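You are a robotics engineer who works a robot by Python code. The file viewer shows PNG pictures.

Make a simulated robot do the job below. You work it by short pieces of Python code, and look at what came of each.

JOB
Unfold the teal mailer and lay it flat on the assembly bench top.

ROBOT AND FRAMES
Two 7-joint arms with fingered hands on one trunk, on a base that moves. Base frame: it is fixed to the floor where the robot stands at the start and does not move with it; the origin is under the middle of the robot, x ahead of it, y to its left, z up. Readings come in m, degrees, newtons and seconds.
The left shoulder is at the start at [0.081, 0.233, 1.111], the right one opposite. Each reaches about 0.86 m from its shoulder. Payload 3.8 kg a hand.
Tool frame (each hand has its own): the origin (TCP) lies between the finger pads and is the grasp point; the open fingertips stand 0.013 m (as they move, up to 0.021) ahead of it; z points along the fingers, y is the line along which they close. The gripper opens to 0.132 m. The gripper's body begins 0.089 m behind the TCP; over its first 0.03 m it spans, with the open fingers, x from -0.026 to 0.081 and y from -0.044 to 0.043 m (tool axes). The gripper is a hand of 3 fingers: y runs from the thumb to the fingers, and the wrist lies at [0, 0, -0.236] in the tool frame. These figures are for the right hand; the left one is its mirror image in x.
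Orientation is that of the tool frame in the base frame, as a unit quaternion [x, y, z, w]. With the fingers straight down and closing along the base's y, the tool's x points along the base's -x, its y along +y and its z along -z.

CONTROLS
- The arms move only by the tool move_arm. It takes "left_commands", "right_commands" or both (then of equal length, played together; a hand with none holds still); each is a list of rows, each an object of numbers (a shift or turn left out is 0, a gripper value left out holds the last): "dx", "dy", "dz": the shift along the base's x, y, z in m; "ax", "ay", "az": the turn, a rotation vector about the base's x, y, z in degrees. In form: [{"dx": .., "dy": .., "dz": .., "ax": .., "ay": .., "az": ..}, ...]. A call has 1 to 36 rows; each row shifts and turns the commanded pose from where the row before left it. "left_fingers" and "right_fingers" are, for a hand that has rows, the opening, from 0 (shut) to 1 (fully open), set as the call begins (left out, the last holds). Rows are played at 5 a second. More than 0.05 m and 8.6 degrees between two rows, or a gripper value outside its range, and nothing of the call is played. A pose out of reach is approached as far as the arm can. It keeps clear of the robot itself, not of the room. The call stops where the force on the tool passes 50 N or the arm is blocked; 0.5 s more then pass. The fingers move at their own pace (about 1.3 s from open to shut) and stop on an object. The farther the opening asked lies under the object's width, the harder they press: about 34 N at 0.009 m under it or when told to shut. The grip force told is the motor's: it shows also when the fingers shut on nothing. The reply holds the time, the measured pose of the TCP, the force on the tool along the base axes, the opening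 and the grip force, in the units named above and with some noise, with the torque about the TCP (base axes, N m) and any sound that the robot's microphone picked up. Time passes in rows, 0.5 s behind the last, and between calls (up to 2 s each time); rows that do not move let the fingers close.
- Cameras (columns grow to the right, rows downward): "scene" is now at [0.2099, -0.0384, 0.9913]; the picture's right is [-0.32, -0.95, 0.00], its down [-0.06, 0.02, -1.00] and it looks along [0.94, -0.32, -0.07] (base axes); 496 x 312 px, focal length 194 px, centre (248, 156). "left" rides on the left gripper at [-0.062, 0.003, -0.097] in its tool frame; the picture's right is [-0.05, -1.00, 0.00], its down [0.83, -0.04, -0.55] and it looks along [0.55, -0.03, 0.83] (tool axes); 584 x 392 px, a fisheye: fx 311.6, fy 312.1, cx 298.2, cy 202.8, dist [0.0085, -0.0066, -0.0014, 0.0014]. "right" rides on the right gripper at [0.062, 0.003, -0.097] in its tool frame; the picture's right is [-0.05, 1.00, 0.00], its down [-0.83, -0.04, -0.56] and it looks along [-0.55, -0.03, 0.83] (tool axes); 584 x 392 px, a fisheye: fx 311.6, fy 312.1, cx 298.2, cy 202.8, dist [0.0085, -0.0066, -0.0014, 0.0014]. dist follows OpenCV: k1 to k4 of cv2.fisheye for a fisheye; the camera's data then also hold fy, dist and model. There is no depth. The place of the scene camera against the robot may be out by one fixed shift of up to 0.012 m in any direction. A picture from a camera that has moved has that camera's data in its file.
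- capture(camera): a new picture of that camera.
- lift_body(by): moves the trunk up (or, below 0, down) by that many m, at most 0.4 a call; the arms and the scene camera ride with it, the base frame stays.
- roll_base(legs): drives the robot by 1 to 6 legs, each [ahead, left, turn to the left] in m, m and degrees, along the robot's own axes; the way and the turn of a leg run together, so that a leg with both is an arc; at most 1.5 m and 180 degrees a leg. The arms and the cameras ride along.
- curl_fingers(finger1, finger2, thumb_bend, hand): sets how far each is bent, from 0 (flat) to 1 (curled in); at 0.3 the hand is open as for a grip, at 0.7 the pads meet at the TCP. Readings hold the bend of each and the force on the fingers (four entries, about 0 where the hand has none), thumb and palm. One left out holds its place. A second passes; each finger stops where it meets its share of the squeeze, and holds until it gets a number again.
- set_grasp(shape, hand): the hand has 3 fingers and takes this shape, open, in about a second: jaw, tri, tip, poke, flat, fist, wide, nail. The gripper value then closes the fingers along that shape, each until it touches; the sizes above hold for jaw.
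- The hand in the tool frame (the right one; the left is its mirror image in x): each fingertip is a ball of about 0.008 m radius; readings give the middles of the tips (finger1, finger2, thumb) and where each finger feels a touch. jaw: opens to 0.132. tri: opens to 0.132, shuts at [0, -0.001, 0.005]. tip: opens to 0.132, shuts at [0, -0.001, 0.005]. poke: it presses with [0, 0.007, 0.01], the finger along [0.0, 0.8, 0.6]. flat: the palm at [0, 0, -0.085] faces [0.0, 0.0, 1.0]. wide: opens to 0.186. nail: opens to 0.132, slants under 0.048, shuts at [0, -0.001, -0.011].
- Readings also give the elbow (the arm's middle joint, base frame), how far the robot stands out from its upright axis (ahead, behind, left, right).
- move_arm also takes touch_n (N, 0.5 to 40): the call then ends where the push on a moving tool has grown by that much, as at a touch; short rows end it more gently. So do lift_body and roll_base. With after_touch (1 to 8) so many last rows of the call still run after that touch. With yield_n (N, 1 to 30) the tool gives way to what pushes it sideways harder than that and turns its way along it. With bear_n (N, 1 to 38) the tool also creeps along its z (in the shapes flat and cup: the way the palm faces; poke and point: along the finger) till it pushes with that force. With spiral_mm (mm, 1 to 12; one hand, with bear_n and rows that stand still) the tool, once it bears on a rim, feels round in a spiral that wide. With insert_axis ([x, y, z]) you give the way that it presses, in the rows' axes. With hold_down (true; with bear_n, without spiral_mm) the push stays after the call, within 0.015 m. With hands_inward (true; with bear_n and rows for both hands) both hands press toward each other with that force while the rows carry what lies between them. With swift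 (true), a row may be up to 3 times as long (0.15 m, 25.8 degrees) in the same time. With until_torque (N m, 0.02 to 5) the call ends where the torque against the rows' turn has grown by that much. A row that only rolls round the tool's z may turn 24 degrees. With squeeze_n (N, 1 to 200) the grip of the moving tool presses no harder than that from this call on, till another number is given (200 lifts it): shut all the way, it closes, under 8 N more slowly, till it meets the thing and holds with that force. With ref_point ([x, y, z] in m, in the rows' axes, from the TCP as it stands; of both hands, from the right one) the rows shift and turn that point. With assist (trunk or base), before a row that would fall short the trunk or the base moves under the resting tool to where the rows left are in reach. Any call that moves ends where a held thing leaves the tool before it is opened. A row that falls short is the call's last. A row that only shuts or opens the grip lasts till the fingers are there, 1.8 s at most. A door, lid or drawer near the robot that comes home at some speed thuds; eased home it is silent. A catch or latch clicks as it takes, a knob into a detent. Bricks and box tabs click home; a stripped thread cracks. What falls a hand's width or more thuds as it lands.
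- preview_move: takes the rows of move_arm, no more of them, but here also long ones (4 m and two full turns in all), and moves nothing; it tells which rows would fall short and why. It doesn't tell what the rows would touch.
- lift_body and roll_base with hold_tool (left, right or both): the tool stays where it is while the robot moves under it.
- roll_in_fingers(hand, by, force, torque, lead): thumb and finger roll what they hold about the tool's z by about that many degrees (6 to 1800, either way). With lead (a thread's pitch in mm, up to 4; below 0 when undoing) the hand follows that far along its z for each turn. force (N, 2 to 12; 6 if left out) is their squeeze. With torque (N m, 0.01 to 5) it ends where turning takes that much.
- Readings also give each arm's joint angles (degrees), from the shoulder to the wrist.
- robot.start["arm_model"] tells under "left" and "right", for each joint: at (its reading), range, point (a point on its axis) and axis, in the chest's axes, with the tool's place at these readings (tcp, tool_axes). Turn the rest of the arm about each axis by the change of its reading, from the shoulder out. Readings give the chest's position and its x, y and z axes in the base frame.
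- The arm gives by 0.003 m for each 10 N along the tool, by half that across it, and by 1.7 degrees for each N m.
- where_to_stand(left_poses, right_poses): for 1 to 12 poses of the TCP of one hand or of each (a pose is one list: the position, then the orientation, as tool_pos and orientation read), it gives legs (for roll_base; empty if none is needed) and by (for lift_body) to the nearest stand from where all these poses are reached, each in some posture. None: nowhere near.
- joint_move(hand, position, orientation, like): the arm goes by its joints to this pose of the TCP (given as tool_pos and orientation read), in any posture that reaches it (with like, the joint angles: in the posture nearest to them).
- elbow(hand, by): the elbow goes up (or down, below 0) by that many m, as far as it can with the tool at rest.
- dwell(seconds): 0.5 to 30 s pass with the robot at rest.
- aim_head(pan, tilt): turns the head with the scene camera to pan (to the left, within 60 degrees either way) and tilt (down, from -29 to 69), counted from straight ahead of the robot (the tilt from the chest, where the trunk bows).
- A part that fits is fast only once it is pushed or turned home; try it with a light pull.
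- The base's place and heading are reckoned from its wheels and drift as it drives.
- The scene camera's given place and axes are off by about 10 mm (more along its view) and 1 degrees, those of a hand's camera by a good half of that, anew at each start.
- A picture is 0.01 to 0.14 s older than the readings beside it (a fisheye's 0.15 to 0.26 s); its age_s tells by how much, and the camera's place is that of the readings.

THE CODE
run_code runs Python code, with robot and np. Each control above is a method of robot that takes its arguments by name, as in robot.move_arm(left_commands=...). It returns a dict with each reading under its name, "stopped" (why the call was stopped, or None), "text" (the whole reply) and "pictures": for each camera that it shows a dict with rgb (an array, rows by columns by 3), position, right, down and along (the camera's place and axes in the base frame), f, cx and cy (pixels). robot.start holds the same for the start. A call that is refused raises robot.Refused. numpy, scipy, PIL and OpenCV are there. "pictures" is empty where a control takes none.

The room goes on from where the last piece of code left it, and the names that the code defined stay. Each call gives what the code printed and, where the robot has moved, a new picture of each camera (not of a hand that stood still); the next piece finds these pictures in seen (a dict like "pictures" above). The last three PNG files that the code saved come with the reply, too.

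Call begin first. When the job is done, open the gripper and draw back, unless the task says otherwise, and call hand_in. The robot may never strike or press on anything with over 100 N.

Request:
begin()

```text
The code runs in /workdir/runs/start0.
clock: 0.0
left_tool_pos: [0.4394, -0.0075, 1.0537]
left_orientation: [-0.001, 1.0, 0.0, -0.001]
left_wrist_force: [0.1, 0.2, 0.8]
left_moment: [0.01, 0.01, 0.0]
left_grip_width: 0.1321
left_grip_force: 0.1
left_shape: jaw
left_bend: [0.3, 0.3, 0.3]
left_finger forces: [0.1, 0.1, 0.0, 0.0, 0.0, 0.1]
left_fingertips: [[-0.0116, 0.0738, 0.0051], [0.0121, 0.0741, 0.0052], [0.0001, -0.0751, 0.0039]]
left_joint angles: [133.4, 43.1, -73.3, 93.7, -66.7, 97.4, -7.4]
left_elbow: [0.3717, 0.28, 1.2398]
right_tool_pos: [0.3473, -0.4162, 1.0783]
right_orientation: [0.001, 1.0, 0.0, 0.0]
right_wrist_force: [-0.1, 0.2, 0.3]
right_moment: [0.01, 0.01, -0.01]
right_grip_width: 0.1318
right_grip_force: 0.0
right_shape: jaw
right_bend: [0.3, 0.3, 0.3]
right_finger forces: [0.1, 0.1, 0.0, 0.0, 0.0, 0.0]
right_fingertips: [[0.0119, 0.0738, 0.0054], [-0.0113, 0.0743, 0.0041], [0.0, -0.0745, 0.004]]
right_joint angles: [11.9, 105.1, 46.6, 109.0, 115.8, -115.2, -54.3]
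right_elbow: [0.1195, -0.5471, 1.1781]
trunk travel left (down, up): [-0.395, 0.087]
robot x, y, heading: [0.0006, -0.0007, -0.1]
stands out: [0.527, 0.28, 0.337, 0.618]
chest position: [0.0361, 0.0001, 1.0953]
chest axes: [[0.9099, 0.0, -0.4149], [0.0, 1.0, 0.0], [0.4149, 0.0, 0.9099]]
head pan, tilt: [-18.9, 3.9]
at 0 s; pictures: scene, right, left
```

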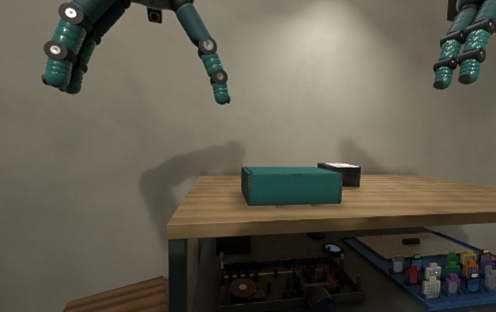

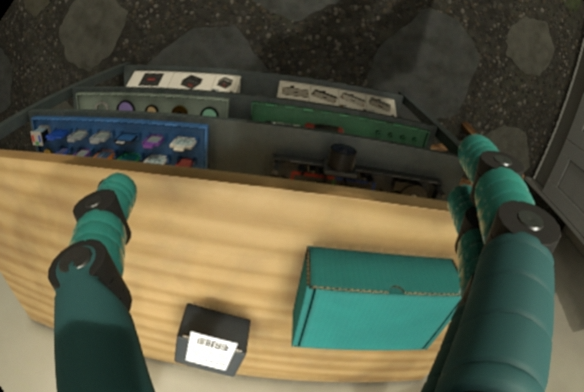

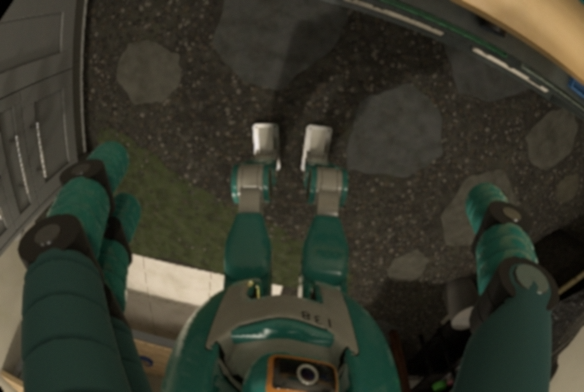

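```python
from PIL import Image
import cv2, json
np.set_printoptions(precision=4, suppress=True)
s=robot.start
print(s.keys())
for k,p in s['pictures'].items():
    print(k,{a:b for a,b in p.items() if a!='rgb'})
print(s['arm_model'])
def save(p,name,sc=2,crop=None):
    im=p['rgb'] if isinstance(p,dict) else p
    im=np.asarray(im).astype(np.uint8)
    if crop: im=im[crop[1]:crop[3],crop[0]:crop[2]]
    im=cv2.resize(im,None,fx=sc,fy=sc,interpolation=cv2.INTER_CUBIC)
    Image.fromarray(im).save(name)
save(s['pictures']['scene'],'a.png',5,(150,130,400,260))
save(s['pictures']['right'],'b.png',4,(160,200,500,392))
```

```text
dict_keys(['stopped', 'text', 'clock', 'left_tool_pos', 'left_orientation', 'left_wrist_force', 'left_moment', 'left_grip_width', 'left_grip_force', 'left_shape', 'left_bend', 'left_finger forces', 'left_fingertips', 'left_joint angles', 'left_elbow', 'right_tool_pos', 'right_orientation', 'right_wrist_force', 'right_moment', 'right_grip_width', 'right_grip_force', 'right_shape', 'right_bend', 'right_finger forces', 'right_fingertips', 'right_joint angles', 'right_elbow', 'trunk travel left (down, up)', 'robot x, y, heading', 'stands out', 'chest position', 'chest axes', 'head pan, tilt', 'pictures', 'arm_model'])
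scene {'position': array([ 0.2099, -0.0384,  0.9913]), 'right': array([-0.3245, -0.9459,  0.    ]), 'down': array([-0.064 ,  0.0219, -0.9977]), 'along': array([ 0.9437, -0.3237, -0.0677]), 'f': 194.2, 'cx': 248.0, 'cy': 156.0, 'age_s': 0.019}
right {'position': array([ 0.2862, -0.4104,  1.1759]), 'right': array([0.0524, 0.9986, 0.0014]), 'down': array([ 0.8299, -0.0443,  0.5562]), 'along': array([ 0.5555, -0.028 , -0.831 ]), 'f': 311.6, 'cx': 298.2, 'cy': 202.8, 'fy': 312.1, 'dist': array([ 0.0085, -0.0066, -0.0014,  0.0014]), 'model': 'fisheye', 'age_s': 0.18}
left {'position': array([ 0.5018, -0.0038,  1.1507]), 'right': array([ 0.0521, -0.9987,  0.0017]), 'down': array([-0.831 , -0.0425,  0.5546]), 'along': array([-0.5538, -0.0303, -0.8322]), 'f': 311.6, 'cx': 298.2, 'cy': 202.8, 'fy': 312.1, 'dist': array([ 0.0085, -0.0066, -0.0014,  0.0014]), 'model': 'fisheye', 'age_s': 0.205}
{'left': {'at': [133.44, 43.07, -73.33, 93.69, -66.66, 97.44, -7.44], 'range': [[-66.0, 170.0], [-23.0, 147.0], [-147.0, 147.0], [2.0, 144.0], [-164.0, 164.0], [-115.0, 115.0], [-172.0, 172.0]], 'point': [[0.02, 0.1739, 0.0], [0.0348, 0.2327, 0.0329], [0.098, 0.2554, 0.1025], [0.2486, 0.2796, 0.2715], [0.2742, 0.191, 0.3096], [0.2871, -0.0079, 0.3444], [0.31, -0.0079, 0.2944]], 'axis': [[0.0, -0.9553, -0.2955], [-0.6876, -0.2146, 0.6937], [-0.6533, -0.2343, -0.72], [0.7496, -0.0665, -0.6585], [-0.0641, 0.983, -0.1722], [0.9019, 0.1309, 0.4117], [-0.4154, 0.0006, 0.9097]], 'slides': [False, False, False, False, False, False, False], 'tcp': [0.3853, -0.008, 0.1294], 'tool_axes': [[-0.9097, -0.0014, -0.4154], [-0.0011, 1.0, -0.0011], [0.4154, -0.0006, -0.9097]]}, 'right': {'at': [11.87, 105.09, 46.58, 108.96, 115.79, -115.17, -54.29], 'range': [[-66.0, 170.0], [-23.0, 147.0], [-147.0, 147.0], [2.0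, 144.0], [-164.0, 164.0], [-115.0, 115.0], [-172.0, 172.0]], 'point': [[0.02, -0.1739, 0.0], [0.0242, -0.2428, 0.0004], [0.0249, -0.3362, 0.0257], [0.0421, -0.5473, 0.1089], [0.0942, -0.5219, 0.19], [0.1939, -0.4151, 0.3301], [0.2167, -0.4151, 0.2801]], 'axis': [[0.0, -0.9553, 0.2955], [-0.9786, -0.0608, -0.1965], [0.0075, -0.9653, 0.2611], [-0.8521, 0.1304, 0.5068], [0.4924, 0.5277, 0.6921], [0.5303, -0.8125, 0.2422], [0.4152, -0.0001, -0.9097]], 'slides': [False, False, False, False, False, False, False], 'tcp': [0.292, -0.4151, 0.1151], 'tool_axes': [[-0.9097, 0.0009, -0.4152], [0.0009, 1.0, 0.0002], [0.4152, -0.0001, -0.9097]]}}
at 0 s; pictures: a.png, b.png
```

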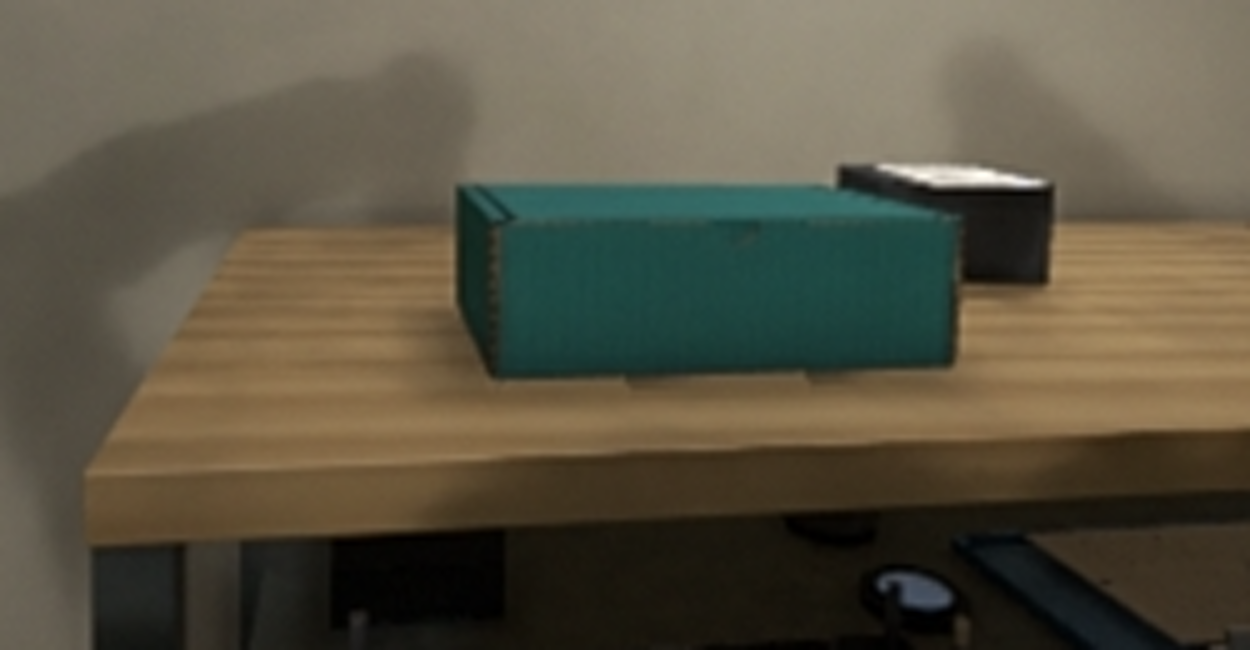

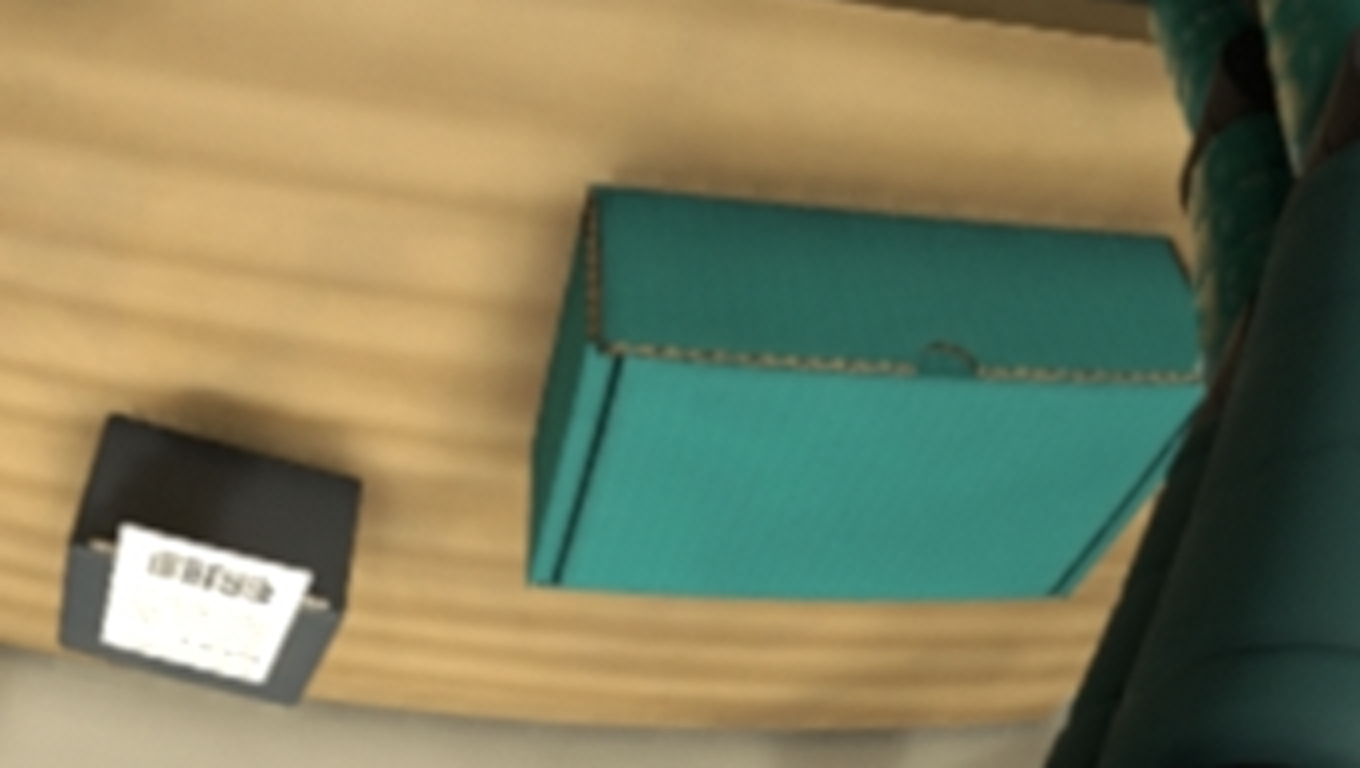

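```python
from scipy.spatial.transform import Rotation as Rot
def ray(p,u,v):
    x=(u-p['cx'])/p['f']; y=(v-p['cy'])/p.get('fy',p['f'])
    if p.get('model')=='fisheye':
        td=np.hypot(x,y); th=td; k=p['dist']
        for _ in range(20):
            th=td/(1+k[0]*th**2+k[1]*th**4+k[2]*th**6+k[3]*th**8)
        d=np.array([np.sin(th)*x/max(td,1e-9),np.sin(th)*y/max(td,1e-9),np.cos(th)])
    else: d=np.array([x,y,1.])
    D=d[0]*np.array(p['right'])+d[1]*np.array(p['down'])+d[2]*np.array(p['along'])
    return np.array(p['position']),D/np.linalg.norm(D)
def proj(p,P):
    P=np.atleast_2d(P)-np.array(p['position'])
    x=P@p['right'];y=P@p['down'];z=P@p['along']
    if p.get('model')=='fisheye':
        r=np.hypot(x,y);th=np.arctan2(r,z);k=p['dist']
        td=th*(1+k[0]*th**2+k[1]*th**4+k[2]*th**6+k[3]*th**8)
        return np.stack([p['cx']+p['f']*td*x/np.maximum(r,1e-9),p['cy']+p['fy']*td*y/np.maximum(r,1e-9)],1)
    return np.stack([p['cx']+p['f']*x/z,p['cy']+p['f']*y/z],1)
def tri(*obs):
    A=np.zeros((3,3));b=np.zeros(3);R=[]
    for p,u,v in obs:
        o,d=ray(p,u,v);M=np.eye(3)-np.outer(d,d);A+=M;b+=M@o;R.append((o,M))
    X=np.linalg.solve(A,b)
    return X,[round(float(np.linalg.norm(M@(X-o))),4) for o,M in R]
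def onz(p,u,v,z):
    o,d=ray(p,u,v);return o+d*(z-o[2])/d[2]
S=s['pictures']['scene'];Rr=s['pictures']['right']
for n,a,b in [('FBL',(249,205.6),(452,260)),('FBR',(341,203.2),(307.5,246.75)),('FTL',(249.4,174.4),(460.75,294.5)),('FTR',(342,173),(307.5,286.75)),('BTL',(241.6,167),(427.5,348.75)),('BTR',(316,167),(292.5,345.75)),('blkFBR',(359.6,186.4),(187,303.5)),('blkFTR',(360.6,167),(177,336))]:
    print(n,tri((S,*a),(Rr,*b)))
```

```text
FBL (array([ 0.6259, -0.1821,  0.8486]), [0.0024, 0.0024])
FBR (array([ 0.5856, -0.4126,  0.8411]), [0.0007, 0.0007])
FTL (array([ 0.635 , -0.1883,  0.9167]), [0.001, 0.001])
FTR (array([ 0.5865, -0.4142,  0.9167]), [0.0002, 0.0002])
BTL (array([ 0.7743, -0.2096,  0.9204]), [0.0033, 0.0033])
BTR (array([ 0.7269, -0.4441,  0.9168]), [0.0039, 0.0039])
blkFBR (array([ 0.7294, -0.6402,  0.8349]), [0.001, 0.001])
blkFTR (array([ 0.7327, -0.6438,  0.9051]), [0.0002, 0.0002])
at 0 s; pictures: none, as the robot has not moved
```

```python
for n,a in [('FL',(167.6,224.4)),('BL',(198.6,176)),('F',(400,215.5)),('F2',(495,213))]:
    print(n,onz(S,*a,0.84))
for a in [(0,150),(100,160),(200,172),(300,184),(440,203),(30,322),(150,358),(300,378),(400,381)]:
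    print(a,onz(Rr,*a,0.84))
r=robot.aim_head(pan=-45,tilt=15)
print(r['text'])
save(r['pictures']['scene'],'a.png',2) if r['pictures'] else None
```

```text
FL [ 0.5909 -0.0111  0.84  ]
BL [ 1.115  -0.1101  0.84  ]
F [ 0.4814 -0.4669  0.84  ]
F2 [ 0.4248 -0.6764  0.84  ]
(0, 150) [ 0.3791 -0.9107  0.84  ]
(100, 160) [ 0.4262 -0.6882  0.84  ]
(200, 172) [ 0.4576 -0.5427  0.84  ]
(300, 184) [ 0.4827 -0.418   0.84  ]
(440, 203) [ 0.5216 -0.2243  0.84  ]
(30, 322) [ 0.8953 -1.2442  0.84  ]
(150, 358) [ 0.9662 -0.8247  0.84  ]
(300, 378) [ 1.0362 -0.4448  0.84  ]
(400, 381) [ 1.114  -0.1729  0.84  ]
clock: 1.3
left_tool_pos: [0.4395, -0.0075, 1.0537]
left_orientation: [-0.001, 1.0, 0.0, -0.001]
left_wrist_force: [-1.5, 0.2, 0.2]
left_moment: [0.0, 0.01, -0.01]
left_grip_width: 0.1321
left_grip_force: 0.2
left_shape: jaw
left_bend: [0.3, 0.3, 0.3]
left_finger forces: [0.0, 0.1, 0.0, 0.0, 0.0, 0.0]
left_fingertips: [[-0.0116, 0.0738, 0.0051], [0.0121, 0.0741, 0.0052], [0.0001, -0.0751, 0.0039]]
left_joint angles: [133.4, 43.1, -73.3, 93.7, -66.7, 97.4, -7.4]
left_elbow: [0.3717, 0.28, 1.2398]
right_tool_pos: [0.3473, -0.4162, 1.0783]
right_orientation: [0.0, 1.0, 0.0, 0.0]
right_wrist_force: [-0.8, 0.0, 0.2]
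right_moment: [-0.01, -0.03, -0.01]
right_grip_width: 0.1318
right_grip_force: 0.2
right_shape: jaw
right_bend: [0.3, 0.3, 0.3]
right_finger forces: [0.0, 0.0, 0.0, 0.0, 0.0, 0.1]
right_fingertips: [[0.0119, 0.0738, 0.0054], [-0.0113, 0.0743, 0.0041], [0.0, -0.0745, 0.004]]
right_joint angles: [11.9, 105.1, 46.6, 109.0, 115.8, -115.2, -54.3]
right_elbow: [0.1195, -0.5471, 1.1781]
trunk travel left (down, up): [-0.395, 0.087]
robot x, y, heading: [0.0006, -0.0007, -0.1]
stands out: [0.527, 0.28, 0.337, 0.618]
chest position: [0.0361, 0.0001, 1.0953]
chest axes: [[0.9099, 0.0, -0.4149], [0.0, 1.0, 0.0], [0.4149, 0.0, 0.9099]]
head pan, tilt: [-45.1, 15.0]
at 1 s; pictures: scene
```

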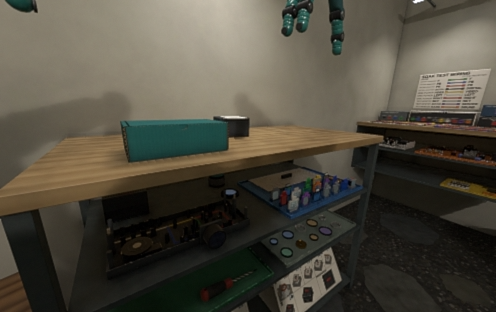

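```python
def brief(r,keys=('tool_pos','orientation','wrist_force','grip_width','finger forces')):
    print('stopped:',r['stopped'],'t',r['clock'])
    for h in('left','right'):
        print(h,*[f"{k}={r.get(h+'_'+k)}" for k in keys])
    for l in r['text'].split('\n'):
        if any(w in l.lower() for w in('sound','heard','click','thud','crack','short')): print('!!',l)
r=robot.lift_body(by=0.08)
print(r['text'])
r=robot.roll_base(legs=[[0,0,-12],[0.0,-0.165,0],[0.24,0,0]])
print(r['text'])
r=robot.aim_head(pan=0,tilt=15)
```

```text
clock: 2.9
left_tool_pos: [0.4408, -0.0073, 1.1312]
left_orientation: [0.0, 1.0, 0.001, -0.005]
left_wrist_force: [-0.1, -0.6, 0.3]
left_moment: [-0.03, 0.03, -0.04]
left_grip_width: 0.1321
left_grip_force: 0.0
left_shape: jaw
left_bend: [0.3, 0.3, 0.3]
left_finger forces: [0.0, 0.0, 0.1, 0.1, 0.0, 0.1]
left_fingertips: [[-0.0116, 0.0738, 0.0051], [0.0121, 0.0741, 0.0052], [0.0001, -0.0751, 0.0039]]
left_joint angles: [112.0, 34.5, -66.1, 82.5, -74.2, 102.6, -14.9]
left_elbow: [0.3403, 0.2609, 1.2945]
right_tool_pos: [0.3496, -0.4163, 1.1555]
right_orientation: [0.002, 1.0, -0.001, -0.002]
right_wrist_force: [0.9, -0.4, 0.6]
right_moment: [0.0, -0.02, -0.02]
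right_grip_width: 0.1318
right_grip_force: 0.1
right_shape: jaw
right_bend: [0.3, 0.3, 0.3]
right_finger forces: [0.1, 0.0, 0.0, 0.0, 0.0, 0.0]
right_fingertips: [[0.0119, 0.0738, 0.0054], [-0.0113, 0.0743, 0.0041], [0.0, -0.0745, 0.004]]
right_joint angles: [1.5, 125.2, 20.3, 101.1, 126.2, -92.6, -68.6]
right_elbow: [0.0652, -0.5001, 1.3627]
trunk travel left (down, up): [-0.475, 0.007]
robot x, y, heading: [0.0006, -0.0007, -0.1]
stands out: [0.53, 0.28, 0.328, 0.577]
chest position: [-0.0094, 0.0001, 1.1777]
chest axes: [[0.9872, 0.0001, -0.1594], [-0.0001, 1.0, 0.0001], [0.1594, -0.0001, 0.9872]]
head pan, tilt: [-45.1, 15.0]
clock: 7.5
left_tool_pos: [0.6318, -0.3099, 1.1318]
left_orientation: [0.101, 0.995, 0.001, -0.002]
left_wrist_force: [-0.2, -0.2, 0.7]
left_moment: [0.02, 0.0, 0.01]
left_grip_width: 0.1321
left_grip_force: 0.1
left_shape: jaw
left_bend: [0.3, 0.3, 0.3]
left_finger forces: [0.0, 0.0, 0.0, 0.0, 0.0, 0.0]
left_fingertips: [[-0.0116, 0.0738, 0.0051], [0.0121, 0.0741, 0.0052], [0.0001, -0.0751, 0.0039]]
left_joint angles: [112.2, 34.6, -66.0, 82.6, -74.2, 102.7, -14.8]
left_elbow: [0.5873, -0.0233, 1.2973]
right_tool_pos: [0.4604, -0.6909, 1.1593]
right_orientation: [0.103, 0.995, 0.0, 0.001]
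right_wrist_force: [-0.9, -0.8, 0.4]
right_moment: [0.01, 0.04, -0.02]
right_grip_width: 0.1318
right_grip_force: 0.0
right_shape: jaw
right_bend: [0.3, 0.3, 0.3]
right_finger forces: [0.1, 0.1, 0.1, 0.0, 0.1, 0.0]
right_fingertips: [[0.0119, 0.0738, 0.0054], [-0.0113, 0.0743, 0.0041], [0.0, -0.0745, 0.004]]
right_joint angles: [2.1, 124.8, 20.3, 101.4, 125.9, -92.8, -68.3]
right_elbow: [0.1602, -0.7183, 1.3626]
trunk travel left (down, up): [-0.474, 0.007]
robot x, y, heading: [0.2037, -0.215, -11.7]
stands out: [0.528, 0.28, 0.329, 0.579]
chest position: [0.1934, -0.2102, 1.1784]
chest axes: [[0.9669, -0.1998, -0.1588], [0.2024, 0.9793, 0.0], [0.1555, -0.0322, 0.9873]]
head pan, tilt: [-45.1, 15.0]
at 9 s; pictures: scene, right, left
```

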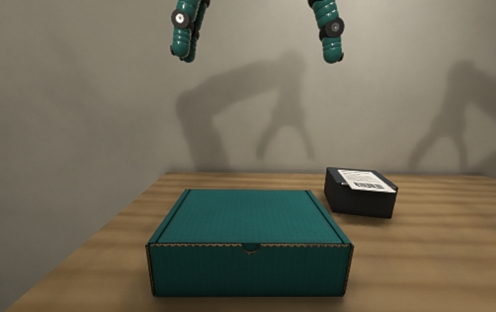

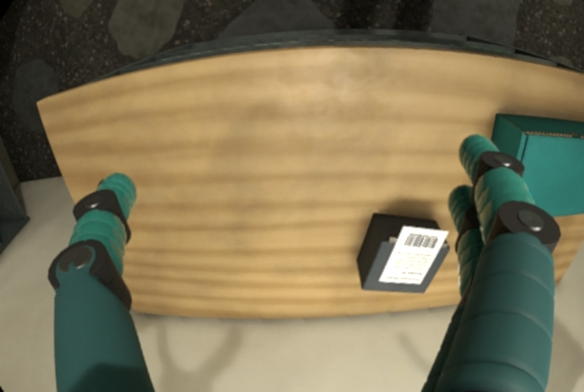

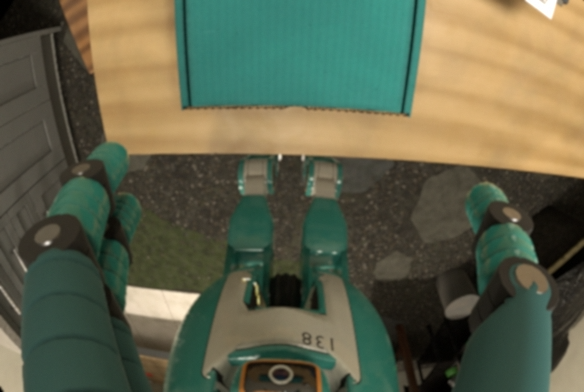

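```python
P1=dict(seen)
for k,p in P1.items(): print(k,{a:b for a,b in p.items() if a in('position','right','down','along')})
save(seen['scene'],'a.png',5,(130,160,410,312))
save(seen['left'],'b.png',4,(150,0,450,160))
```

```text
scene {'position': array([ 0.4257, -0.2595,  1.0755]), 'right': array([-0.2046, -0.9789,  0.    ]), 'down': array([-0.2532,  0.0529, -0.966 ]), 'along': array([ 0.9455, -0.1976, -0.2587])}
right {'position': array([ 0.3988, -0.6733,  1.2553]), 'right': array([0.2561, 0.9666, 0.0008]), 'down': array([ 0.8018, -0.2129,  0.5582]), 'along': array([ 0.5398, -0.1423, -0.8297])}
left {'position': array([ 0.6938, -0.32  ,  1.2303]), 'right': array([-0.1494, -0.9887, -0.0013]), 'down': array([-0.8203,  0.1233,  0.5585]), 'along': array([-0.5521,  0.0845, -0.8294])}
at 9 s; pictures: a.png, b.png
```

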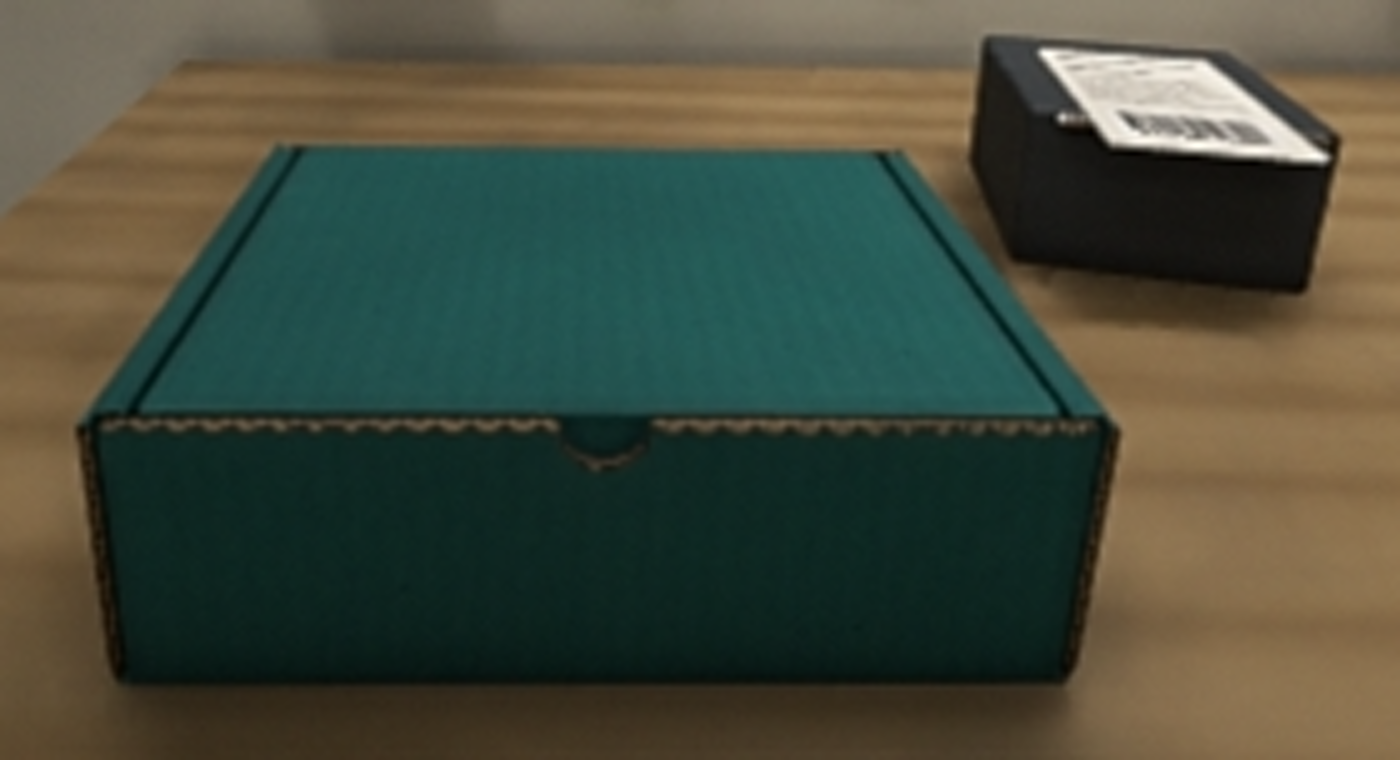

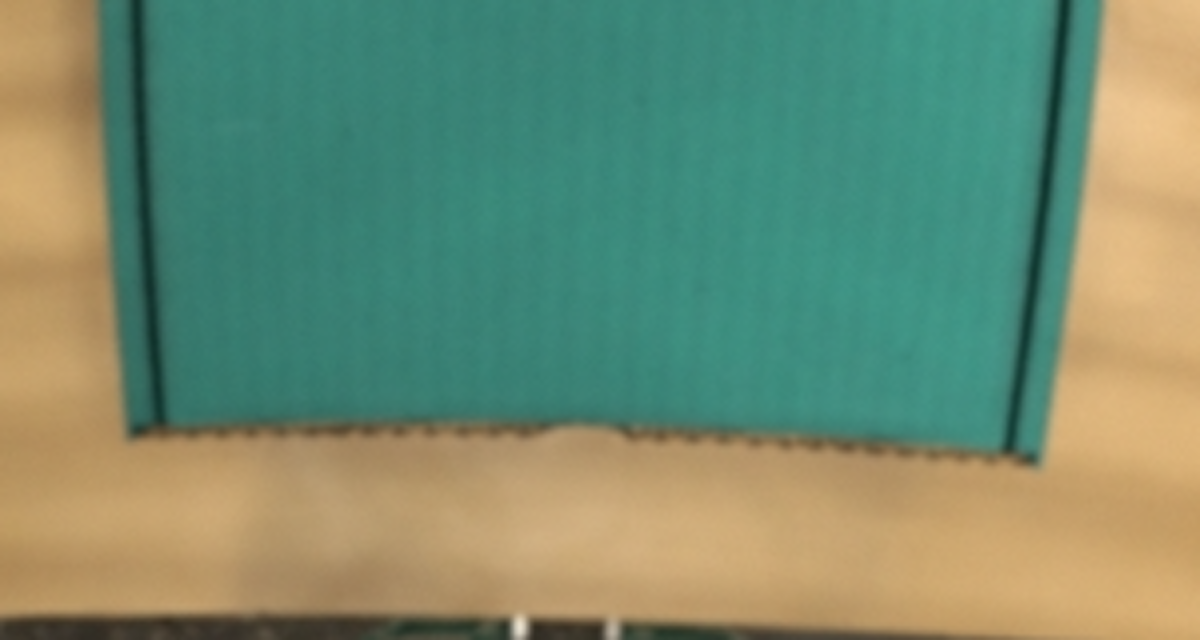

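```python
HEAD=-11.7; O=np.array([0.2037,-0.215,0]); RW=Rot.from_euler('z',HEAD,degrees=True).as_matrix()
def W(p): return RW.T@(np.array(p,float)-O)
def B(p): return RW@np.array(p,float)+O
def Wv(v): return RW.T@np.array(v,float)
def Bv(v): return RW@np.array(v,float)
last={'r':r}
def upd(r): last['r']=r; return r
def pose(h):
    r=last['r']; return W(r[h+'_tool_pos']), RW.T@Rot.from_quat(r[h+'_orientation']).as_matrix()
def tips(h):
    p,R=pose(h); return np.array([p+R@np.array(t) for t in last['r'][h+'_fingertips']])
def ori(z,y):
    z=np.array(z,float);z/=np.linalg.norm(z);y=np.array(y,float);y-=z*(y@z);y/=np.linalg.norm(y)
    return np.stack([np.cross(y,z),y,z],1)
def rows_to(p0,R0,p1,R1,step=0.03,astep=7,n=None):
    d=Bv(np.array(p1)-p0); a=Bv(Rot.from_matrix(R1@R0.T).as_rotvec(degrees=True))
    if n is None: n=max(1,int(np.ceil(max(np.linalg.norm(d)/step,np.linalg.norm(a)/astep)-1e-9)))
    return [dict(dx=d[0]/n,dy=d[1]/n,dz=d[2]/n,ax=a[0]/n,ay=a[1]/n,az=a[2]/n) for _ in range(n)]
def path_rows(h,wps,step=0.03,astep=7):
    p,R=pose(h);rows=[]
    for w in wps:
        p1,R1=w
        p1=p if p1 is None else np.array(p1,float); R1=R if R1 is None else R1
        rows+=rows_to(p,R,p1,R1,step,astep);p,R=p1,R1
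    return rows
def st(r=None,hands=('left','right')):
    r=r or last['r']
    print('stopped:',r['stopped'],'t',r['clock'])
    for h in hands:
        p,R=pose(h)
        print(' ',h,'p',p,'z',R[:,2].round(2),'y',R[:,1].round(2),'F',Wv(r[h+'_wrist_force']).round(1),'w',r[h+'_grip_width'],'ff',r[h+'_finger forces'])
    known=('clock','left_','right_','trunk','robot x','stands','chest','head pan')
    for l in r['text'].split('\n'):
        if l and (not l.startswith(known) or 'touch' in l): print('  !!',l)
def go(h,wps,step=0.03,astep=7,fingers=None,quiet=False,**kw):
    rows=path_rows(h,wps,step,astep)
    while rows:
        a={h+'_commands':rows[:36]}
        if fingers is not None: a[h+'_fingers']=fingers
        r=upd(robot.move_arm(**a,**kw)); rows=rows[36:]
        if r['stopped']: break
    if not quiet: st(r,(h,))
    return r
def rel(h,d,**kw):
    p,R=pose(h); return go(h,[(p+np.array(d),None)],**kw)
def prev(h,wps):
    p,R=pose(h);rows=[]
    for p1,R1 in wps:
        p1=p if p1 is None else np.array(p1,float); R1=R if R1 is None else R1
        rows+=rows_to(p,R,p1,R1,n=1);p,R=p1,R1
    print(robot.preview_move(**{h+'_commands':rows})['text'])
def q(R): return Rot.from_matrix(RW@R).as_quat().tolist()
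def jm(h,p,R,like=None):
    kw={} if like is None else {'like':like}
    r=upd(robot.joint_move(hand=h,position=B(p).tolist(),orientation=q(R),**kw)); st(r,(h,)); print('  joints',r[h+'_joint angles'],'elbow',W(r[h+'_elbow'])); return r
S=P1['scene'];L=P1['left']
print(W(tri((S,145.6,245.6),(L,181.75,109.5))[0]),W(tri((S,354,246),(L,410.5,116.75))[0]))
for n,a in [('FTL',(145.6,245.6)),('FTR',(354,246)),('BTL',(185.4,189.2)),('BTR',(310,190.2)),('notchL',(241.6,244.6)),('notchR',(260.4,244.6))]: print(n,W(onz(S,*a,0.917)))
for n,a in [('FBL',(152.6,296.4)),('FBR',(344.6,296.8)),('blkFL',(332.5,212)),('blkBL',(324,193)),('benchBL',(167,172.4))]: print(n,W(onz(S,*a,0.84)))
for a in [(181.75,109.5),(410.5,116.75)]: print(W(onz(L,*a,0.917)))
for a in [(100,160),(300,155),(580,178)]: print(W(onz(L,*a,0.84)))
st()
```

```text
[0.4071 0.1139 0.9254] [ 0.4122 -0.1235  0.9213]
FTL [0.4171 0.1198 0.917 ]
FTR [ 0.416  -0.1214  0.917 ]
BTL [0.5713 0.1214 0.917 ]
BTR [ 0.5664 -0.1172  0.917 ]
notchL [0.4186 0.0086 0.917 ]
notchR [ 0.4185 -0.0134  0.917 ]
FBL [0.4183 0.122  0.84  ]
FBR [ 0.4173 -0.1211  0.84  ]
blkFL [ 0.6168 -0.19    0.84  ]
blkBL [ 0.7136 -0.2076  0.84  ]
benchBL [0.8803 0.2889 0.84  ]
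[0.4045 0.1174 0.917 ]
[ 0.4094 -0.1299  0.917 ]
[0.3032 0.3022 0.84  ]
[ 0.3181 -0.0154  0.84  ]
[ 0.328 -0.568  0.84 ]
stopped: None t 9.0
  left p [ 0.439  -0.0065  1.1337] z [-0.  0. -1.] y [-0.  1.  0.] F [ 0.9  0.2 -0.4] w 0.1321 ff [0.0, 0.0, 0.1, 0.0, 0.0, 0.0]
  right p [ 0.348  -0.4125  1.1587] z [ 0.  0. -1.] y [0. 1. 0.] F [ 0.4 -0.9  0.1] w 0.1318 ff [0.0, 0.1, 0.0, 0.1, 0.1, 0.0]
at 9 s; pictures: none, as the robot has not moved
```

```python
go('left',[((0.44,0.30,1.13),None)])
go('right',[((0.42,-0.02,1.04),None)])
upd(robot.aim_head(pan=0,tilt=8))
ims=[]
def grab(): 
    return robot.capture(camera='scene')['pictures']['scene']
for sh in ['jaw','poke','nail','tip','flat','wide']:
    r=upd(robot.set_grasp(shape=sh,hand='right')); print(sh,r['right_bend'],r['right_fingertips'],r['right_grip_width'])
    ims.append(grab()['rgb'][:230,100:400])
save(np.vstack([np.hstack(ims[:3]),np.hstack(ims[3:])]),'a.png',1.8)
upd(robot.set_grasp(shape='jaw',hand='right'))
ims=[];BT={}
for b in [0,0.15,0.3,0.4,0.5,0.6,0.7,0.85,1.0]:
    r=upd(robot.curl_fingers(finger1=b,finger2=b,thumb_bend=0.3,hand='right')); BT[b]=r['right_fingertips']; print(b,r['right_bend'],r['right_fingertips'])
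    ims.append(grab()['rgb'][:230,100:400])
save(np.vstack([np.hstack(ims[:3]),np.hstack(ims[3:6]),np.hstack(ims[6:])]),'b.png',1.6)
st()
```

```text
stopped: None t 11.7
  left p [0.4403 0.2999 1.1302] z [-0. -0. -1.] y [-0.  1. -0.] F [0.2 0.1 0. ] w 0.1321 ff [0.0, 0.0, 0.0, 0.0, 0.0, 0.0]
  !! left joints allow a turn about the tool's z of: [130.0, -220.0]
stopped: None t 14.3
  right p [ 0.3909 -0.182   1.0873] z [ 0.01 -0.   -1.  ] y [ 0.01  1.   -0.  ] F [-0.5 -0.6 -0.5] w 0.1318 ff [0.0, 0.1, 0.0, 0.0, 0.0, 0.0]
  !! right hand out of reach, approached as far as the arm can: row 9 (row 9: joint 2 at its end (1 is at the shoulder); short by 0.02 m and 0.0 degrees)
  !! right joints allow a turn about the tool's z of: [200.0, -140.0]
jaw [0.3, 0.3, 0.3] [[0.0119, 0.0738, 0.0054], [-0.0113, 0.0743, 0.0041], [0.0, -0.0745, 0.004]] 0.1318
poke [0.72, 0.72, 1.0] [[0.0114, 0.0155, -0.0178], [-0.0117, 0.0164, -0.0163], [0.0, 0.0273, -0.0134]] 0.0002
nail [0.31, 0.31, 0.31] [[0.0114, 0.0723, 0.0062], [-0.0118, 0.0721, 0.0058], [-0.0002, -0.0727, 0.0057]] 0.1302
tip [0.3, 0.3, 0.3] [[0.0123, 0.0738, 0.0047], [-0.0109, 0.0741, 0.0045], [-0.0001, -0.0749, 0.0042]] 0.1321
flat [0.56, 0.56, 0.19] [[0.0125, 0.0236, 0.0162], [-0.0125, 0.0226, 0.016], [0.0001, 0.0211, 0.002]] 0.0001
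wide [0.08, 0.08, 0.32] [[0.0116, 0.0972, -0.0087], [-0.0121, 0.0971, -0.0079], [-0.0002, -0.0955, -0.009]] 0.1508
0 [0.01, 0.01, 0.17] [[0.0125, 0.1027, -0.0123], [-0.0123, 0.1027, -0.0126], [-0.0004, -0.075, 0.0041]]
0.15 [0.15, 0.15, 0.19] [[0.0121, 0.09, -0.0035], [-0.012, 0.0908, -0.0033], [-0.0004, -0.075, 0.0041]]
0.3 [0.3, 0.3, 0.25] [[0.0119, 0.0746, 0.0051], [-0.0121, 0.0742, 0.0051], [-0.0004, -0.075, 0.0041]]
0.4 [0.39, 0.39, 0.31] [[0.0123, 0.058, 0.0054], [-0.0124, 0.0573, 0.0043], [-0.0004, -0.075, 0.0041]]
0.5 [0.5, 0.5, 0.32] [[0.0112, 0.0411, 0.0054], [-0.0116, 0.0411, 0.0049], [-0.0004, -0.075, 0.0041]]
0.6 [0.6, 0.6, 0.31] [[0.0112, 0.0251, 0.0063], [-0.0117, 0.0246, 0.0057], [-0.0009, -0.0761, 0.0036]]
0.7 [0.7, 0.7, 0.3] [[0.011, 0.0088, 0.0061], [-0.0122, 0.0088, 0.0057], [-0.0001, -0.0767, 0.0039]]
0.85 [0.85, 0.85, 0.3] [[0.0118, -0.0141, -0.0161], [-0.0127, -0.0143, -0.0156], [-0.0003, -0.0756, 0.004]]
1.0 [1.0, 1.0, 0.3] [[0.0122, -0.0222, -0.0433], [-0.0123, -0.0217, -0.0427], [0.0, -0.0751, 0.0043]]
stopped: None t 31.6
  left p [0.4404 0.2997 1.1298] z [-0.  0. -1.] y [-0.  1.  0.] F [-0.3 -0.8  0. ] w 0.1321 ff [0.1, 0.0, 0.0, 0.1, 0.0, 0.0]
  right p [ 0.3913 -0.1816  1.0871] z [ 0. -0. -1.] y [ 0.01  1.   -0.  ] F [-0.1 -0.3  0.1] w 0.0571 ff [0.1, 0.0, 0.0, 0.0, 0.0, 0.0]
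at 32 s; pictures: scene, right, left, a.png, b.png
```

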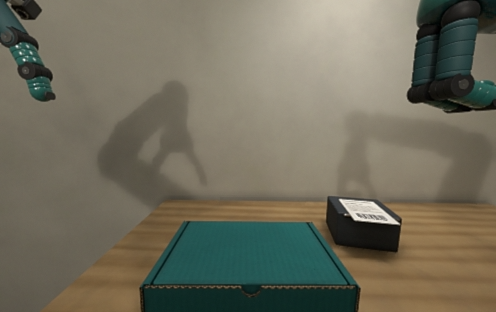

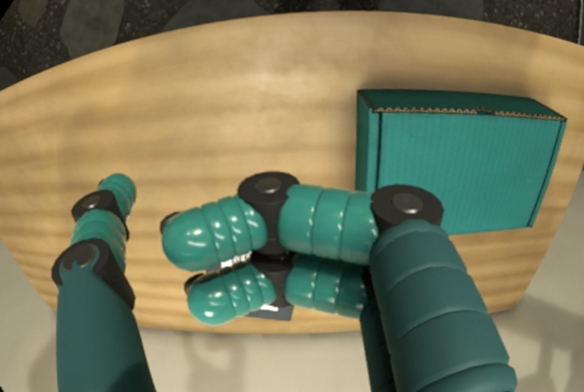

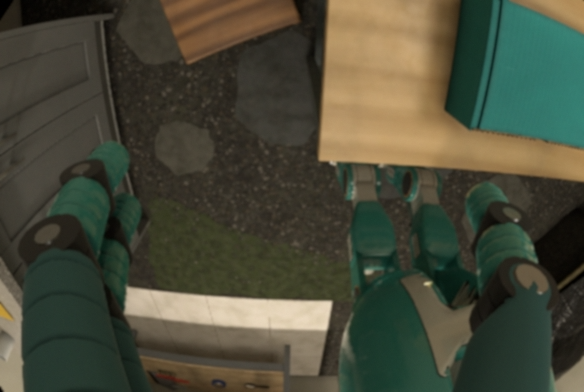

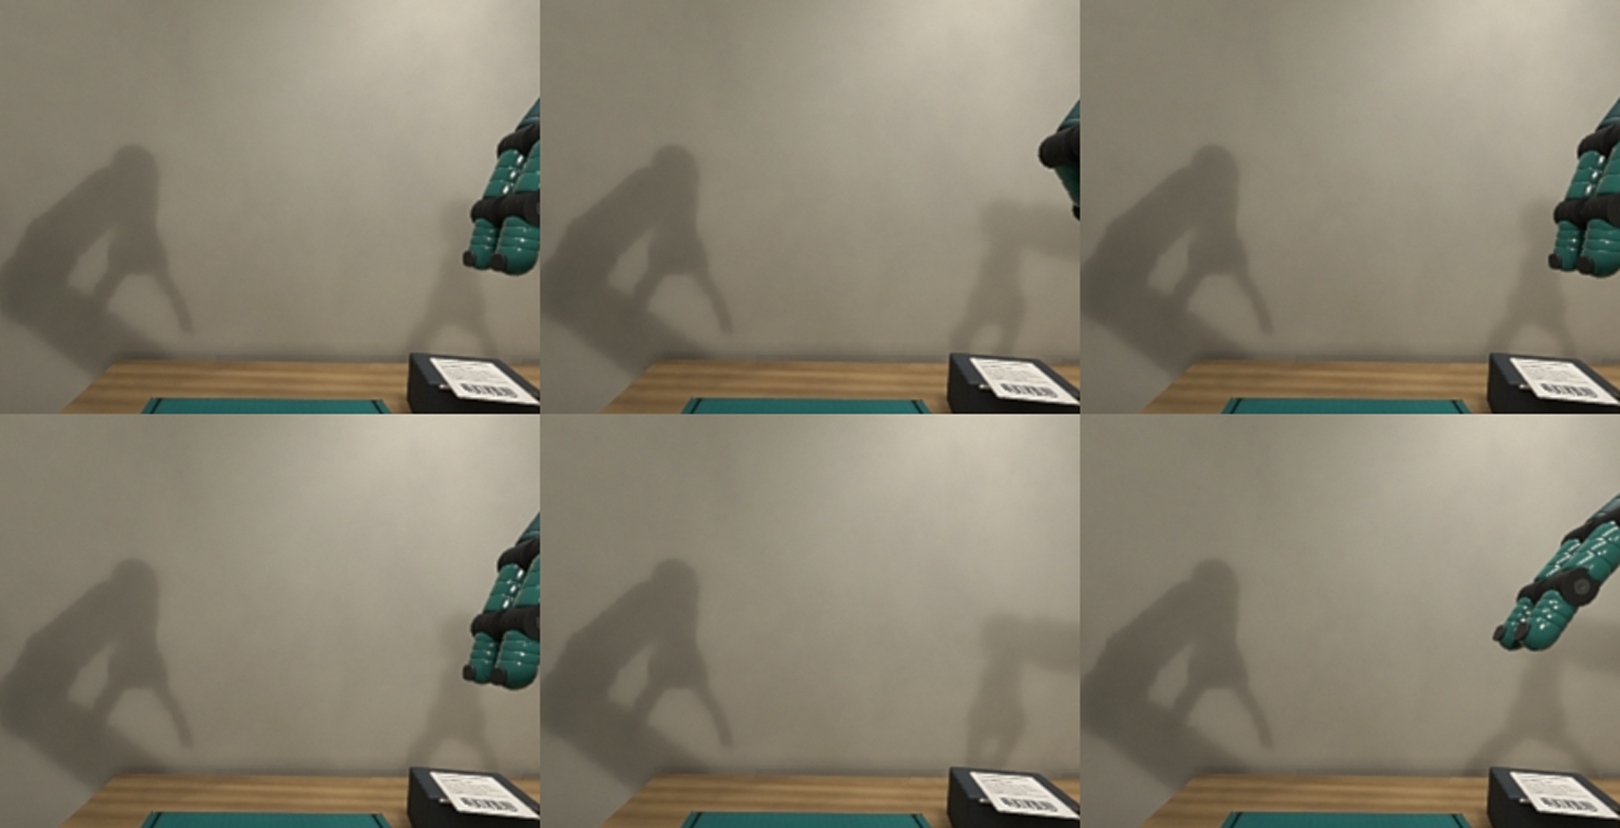

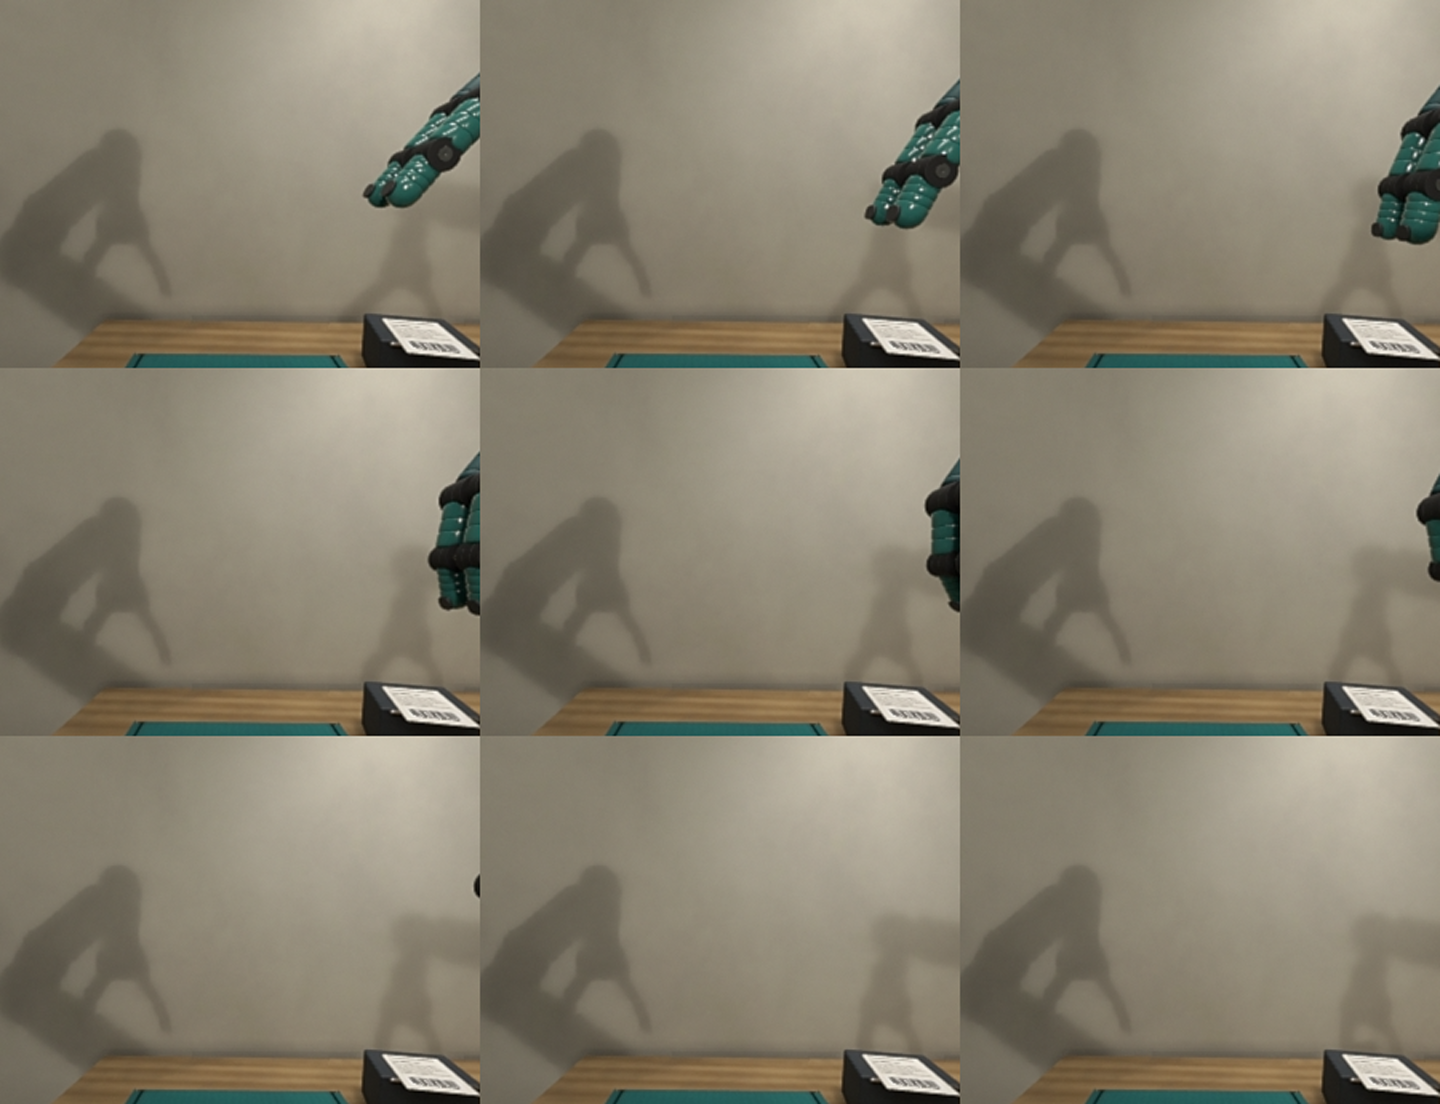

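```python
from scipy.optimize import least_squares
AM=robot.start['arm_model']
def fk(h,j,r=None,allp=False):
    r=r or last['r'];m=AM[h]
    Rm=np.eye(3);t=np.zeros(3);pts=[]
    for i in range(7):
        pt=np.array(m['point'][i]);pts.append(Rm@pt+t)
        Ri=Rot.from_rotvec(np.array(m['axis'][i])*np.radians(j[i]-m['at'][i])).as_matrix()
        t=t+Rm@(pt-Ri@pt);Rm=Rm@Ri
    p=Rm@np.array(m['tcp'])+t;R=Rm@np.array(m['tool_axes']).T
    C=np.array(r['chest axes']).T;c=np.array(r['chest position'])
    if allp: return [W(C@x+c) for x in pts]
    return W(C@p+c),RW.T@C@R
for h in('left','right'):
    print(fk(h,last['r'][h+'_joint angles']),pose(h),last['r'][h+'_joint angles'])
def ik(h,p,R,seed,wt=0.0005):
    rg=np.array(AM[h]['range']);mid=rg.mean(1);half=(rg[:,1]-rg[:,0])/2
    def f(j):
        pp,RR=fk(h,j)
        return np.r_[(pp-p)*10,Rot.from_matrix(RR@R.T).as_rotvec(),0.02*((j-mid)/half)**3,wt*0.1*(j-seed)]
    o=least_squares(f,np.clip(seed,rg[:,0]+1,rg[:,1]-1),bounds=(rg[:,0],rg[:,1]),max_nfev=60)
    e=f(o.x);return o.x,np.linalg.norm(e[:3])/10,np.degrees(np.linalg.norm(e[3:6])),np.min(half-abs(o.x-mid))
SEED={'left':np.array([80,35,-50,80,-70,80,0.]),'right':np.array([80,35,50,80,70,-80,0.])}
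def tik(h,p,z,y,seed=None):
    j,ep,ea,mg=ik(h,np.array(p),ori(z,y),SEED[h] if seed is None else np.array(seed,float))
    pts=fk(h,j,allp=True)
    print(h,p,z,y,'j',j.round(0),'err %.3f %.1f margin %.0f'%(ep,ea,mg),'elbow',pts[3].round(2),'wrist',pts[5].round(2));return j
tik('right',(0.42,-0.02,1.04),(0,0,-1),(0,1,0))
tik('right',(0.42,0,0.92),(0,0,-1),(1,0,0))
tik('right',(0.42,0,0.92),(0,0,-1),(-1,0,0))
tik('right',(0.42,0,0.92),(0,0.6,-.8),(1,0,0))
tik('right',(0.42,0,0.92),(0,0.6,-.8),(-1,0,0))
tik('left',(0.485,0.10,0.89),(0,-0.8,-.6),(1,0,0))
tik('left',(0.485,0.10,0.89),(0,-0.8,-.6),(-1,0,0))
```

```text
(array([0.4394, 0.3001, 1.1294]), array([[-1.0001, -0.002 , -0.0026],
       [-0.002 ,  1.    ,  0.0013],
       [ 0.0026,  0.0013, -1.    ]])) (array([0.4404, 0.2997, 1.1298]), array([[-1.    , -0.0019, -0.0042],
       [-0.0019,  1.    ,  0.0016],
       [ 0.0042,  0.0016, -1.    ]])) [100.6, 79.4, -65.7, 99.1, -71.6, 103.8, -44.5]
(array([ 0.3904, -0.1825,  1.0865]), array([[-1.    ,  0.004 ,  0.0036],
       [ 0.004 ,  1.    , -0.0031],
       [-0.0035, -0.0032, -1.    ]])) (array([ 0.3913, -0.1816,  1.0871]), array([[-1.    ,  0.0061,  0.0042],
       [ 0.0061,  1.    , -0.0016],
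       [-0.0042, -0.0016, -1.    ]])) [-56.8, 146.7, 85.1, 105.3, 117.2, -84.8, -31.0]
right (0.42, -0.02, 1.04) (0, 0, -1) (0, 1, 0) j [112.  43. -82.  98. 107. -85. -12.] err 0.000 0.0 margin 30 elbow [ 0.33 -0.31  1.29] wrist [ 0.42 -0.02  1.28]
right (0.42, 0, 0.92) (0, 0, -1) (1, 0, 0) j [100.  35. -85.  97.  94. -78.  82.] err 0.000 0.0 margin 37 elbow [ 0.35 -0.29  1.21] wrist [ 0.42 -0.    1.16]
right (0.42, 0, 0.92) (0, 0, -1) (-1, 0, 0) j [ 99.  35. -85.  97.  93. -79. -98.] err 0.000 0.0 margin 36 elbow [ 0.35 -0.29  1.21] wrist [ 0.42 -0.    1.16]
right (0.42, 0, 0.92) (0, 0.6, -0.8) (1, 0, 0) j [ 63.  46. -52. 109.  86. -66.  66.] err 0.000 0.0 margin 35 elbow [ 0.28 -0.4   1.07] wrist [ 0.42 -0.14  1.11]
right (0.42, 0, 0.92) (0, 0.6, -0.8) (-1, 0, 0) j [  65.   48.  -54.  109.   87.  -64. -114.] err 0.000 0.0 margin 35 elbow [ 0.29 -0.41  1.08] wrist [ 0.42 -0.14  1.11]
left (0.485, 0.1, 0.89) (0, -0.8, -0.6) (1, 0, 0) j [  46.   47.  -32.   89.  -77.   68. -152.] err 0.000 0.0 margin 20 elbow [0.22 0.43 1.01] wrist [0.48 0.29 1.03]
left (0.485, 0.1, 0.89) (0, -0.8, -0.6) (-1, 0, 0) j [ 59.  58. -58.  89. -56.  52.  20.] err 0.000 0.0 margin 55 elbow [0.25 0.46 1.09] wrist [0.49 0.29 1.03]
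at 32 s; pictures: none, as the robot has not moved
```

```python
upd(robot.set_grasp(shape='jaw',hand='right'))
Rd=ori((0,0,-1),(0,1,0))
j=tik('right',(0.45,-0.2,1.08),(0,0,-1),(0,1,0),seed=[100,43,-70,98,100,-85,0])
try:
    jm('right',(0.45,-0.2,1.08),Rd,like=j.tolist())
except robot.Refused as e: print('refused',e)
```

```text
right (0.45, -0.2, 1.08) (0, 0, -1) (0, 1, 0) j [113.  69. -87. 102. 112. -88. -34.] err 0.000 0.0 margin 27 elbow [ 0.26 -0.43  1.32] wrist [ 0.45 -0.2   1.32]
stopped: None t 38.7
  right p [ 0.4505 -0.2004  1.0809] z [ 0.  0. -1.] y [0. 1. 0.] F [-0.  -0.4 -0.5] w 0.1321 ff [0.0, 0.1, 0.0, 0.0, 0.0, 0.1]
  joints [109.5, 68.4, -82.5, 101.7, 109.9, -90.0, -33.8] elbow [ 0.2611 -0.4314  1.3067]
at 39 s; pictures: scene, right
```

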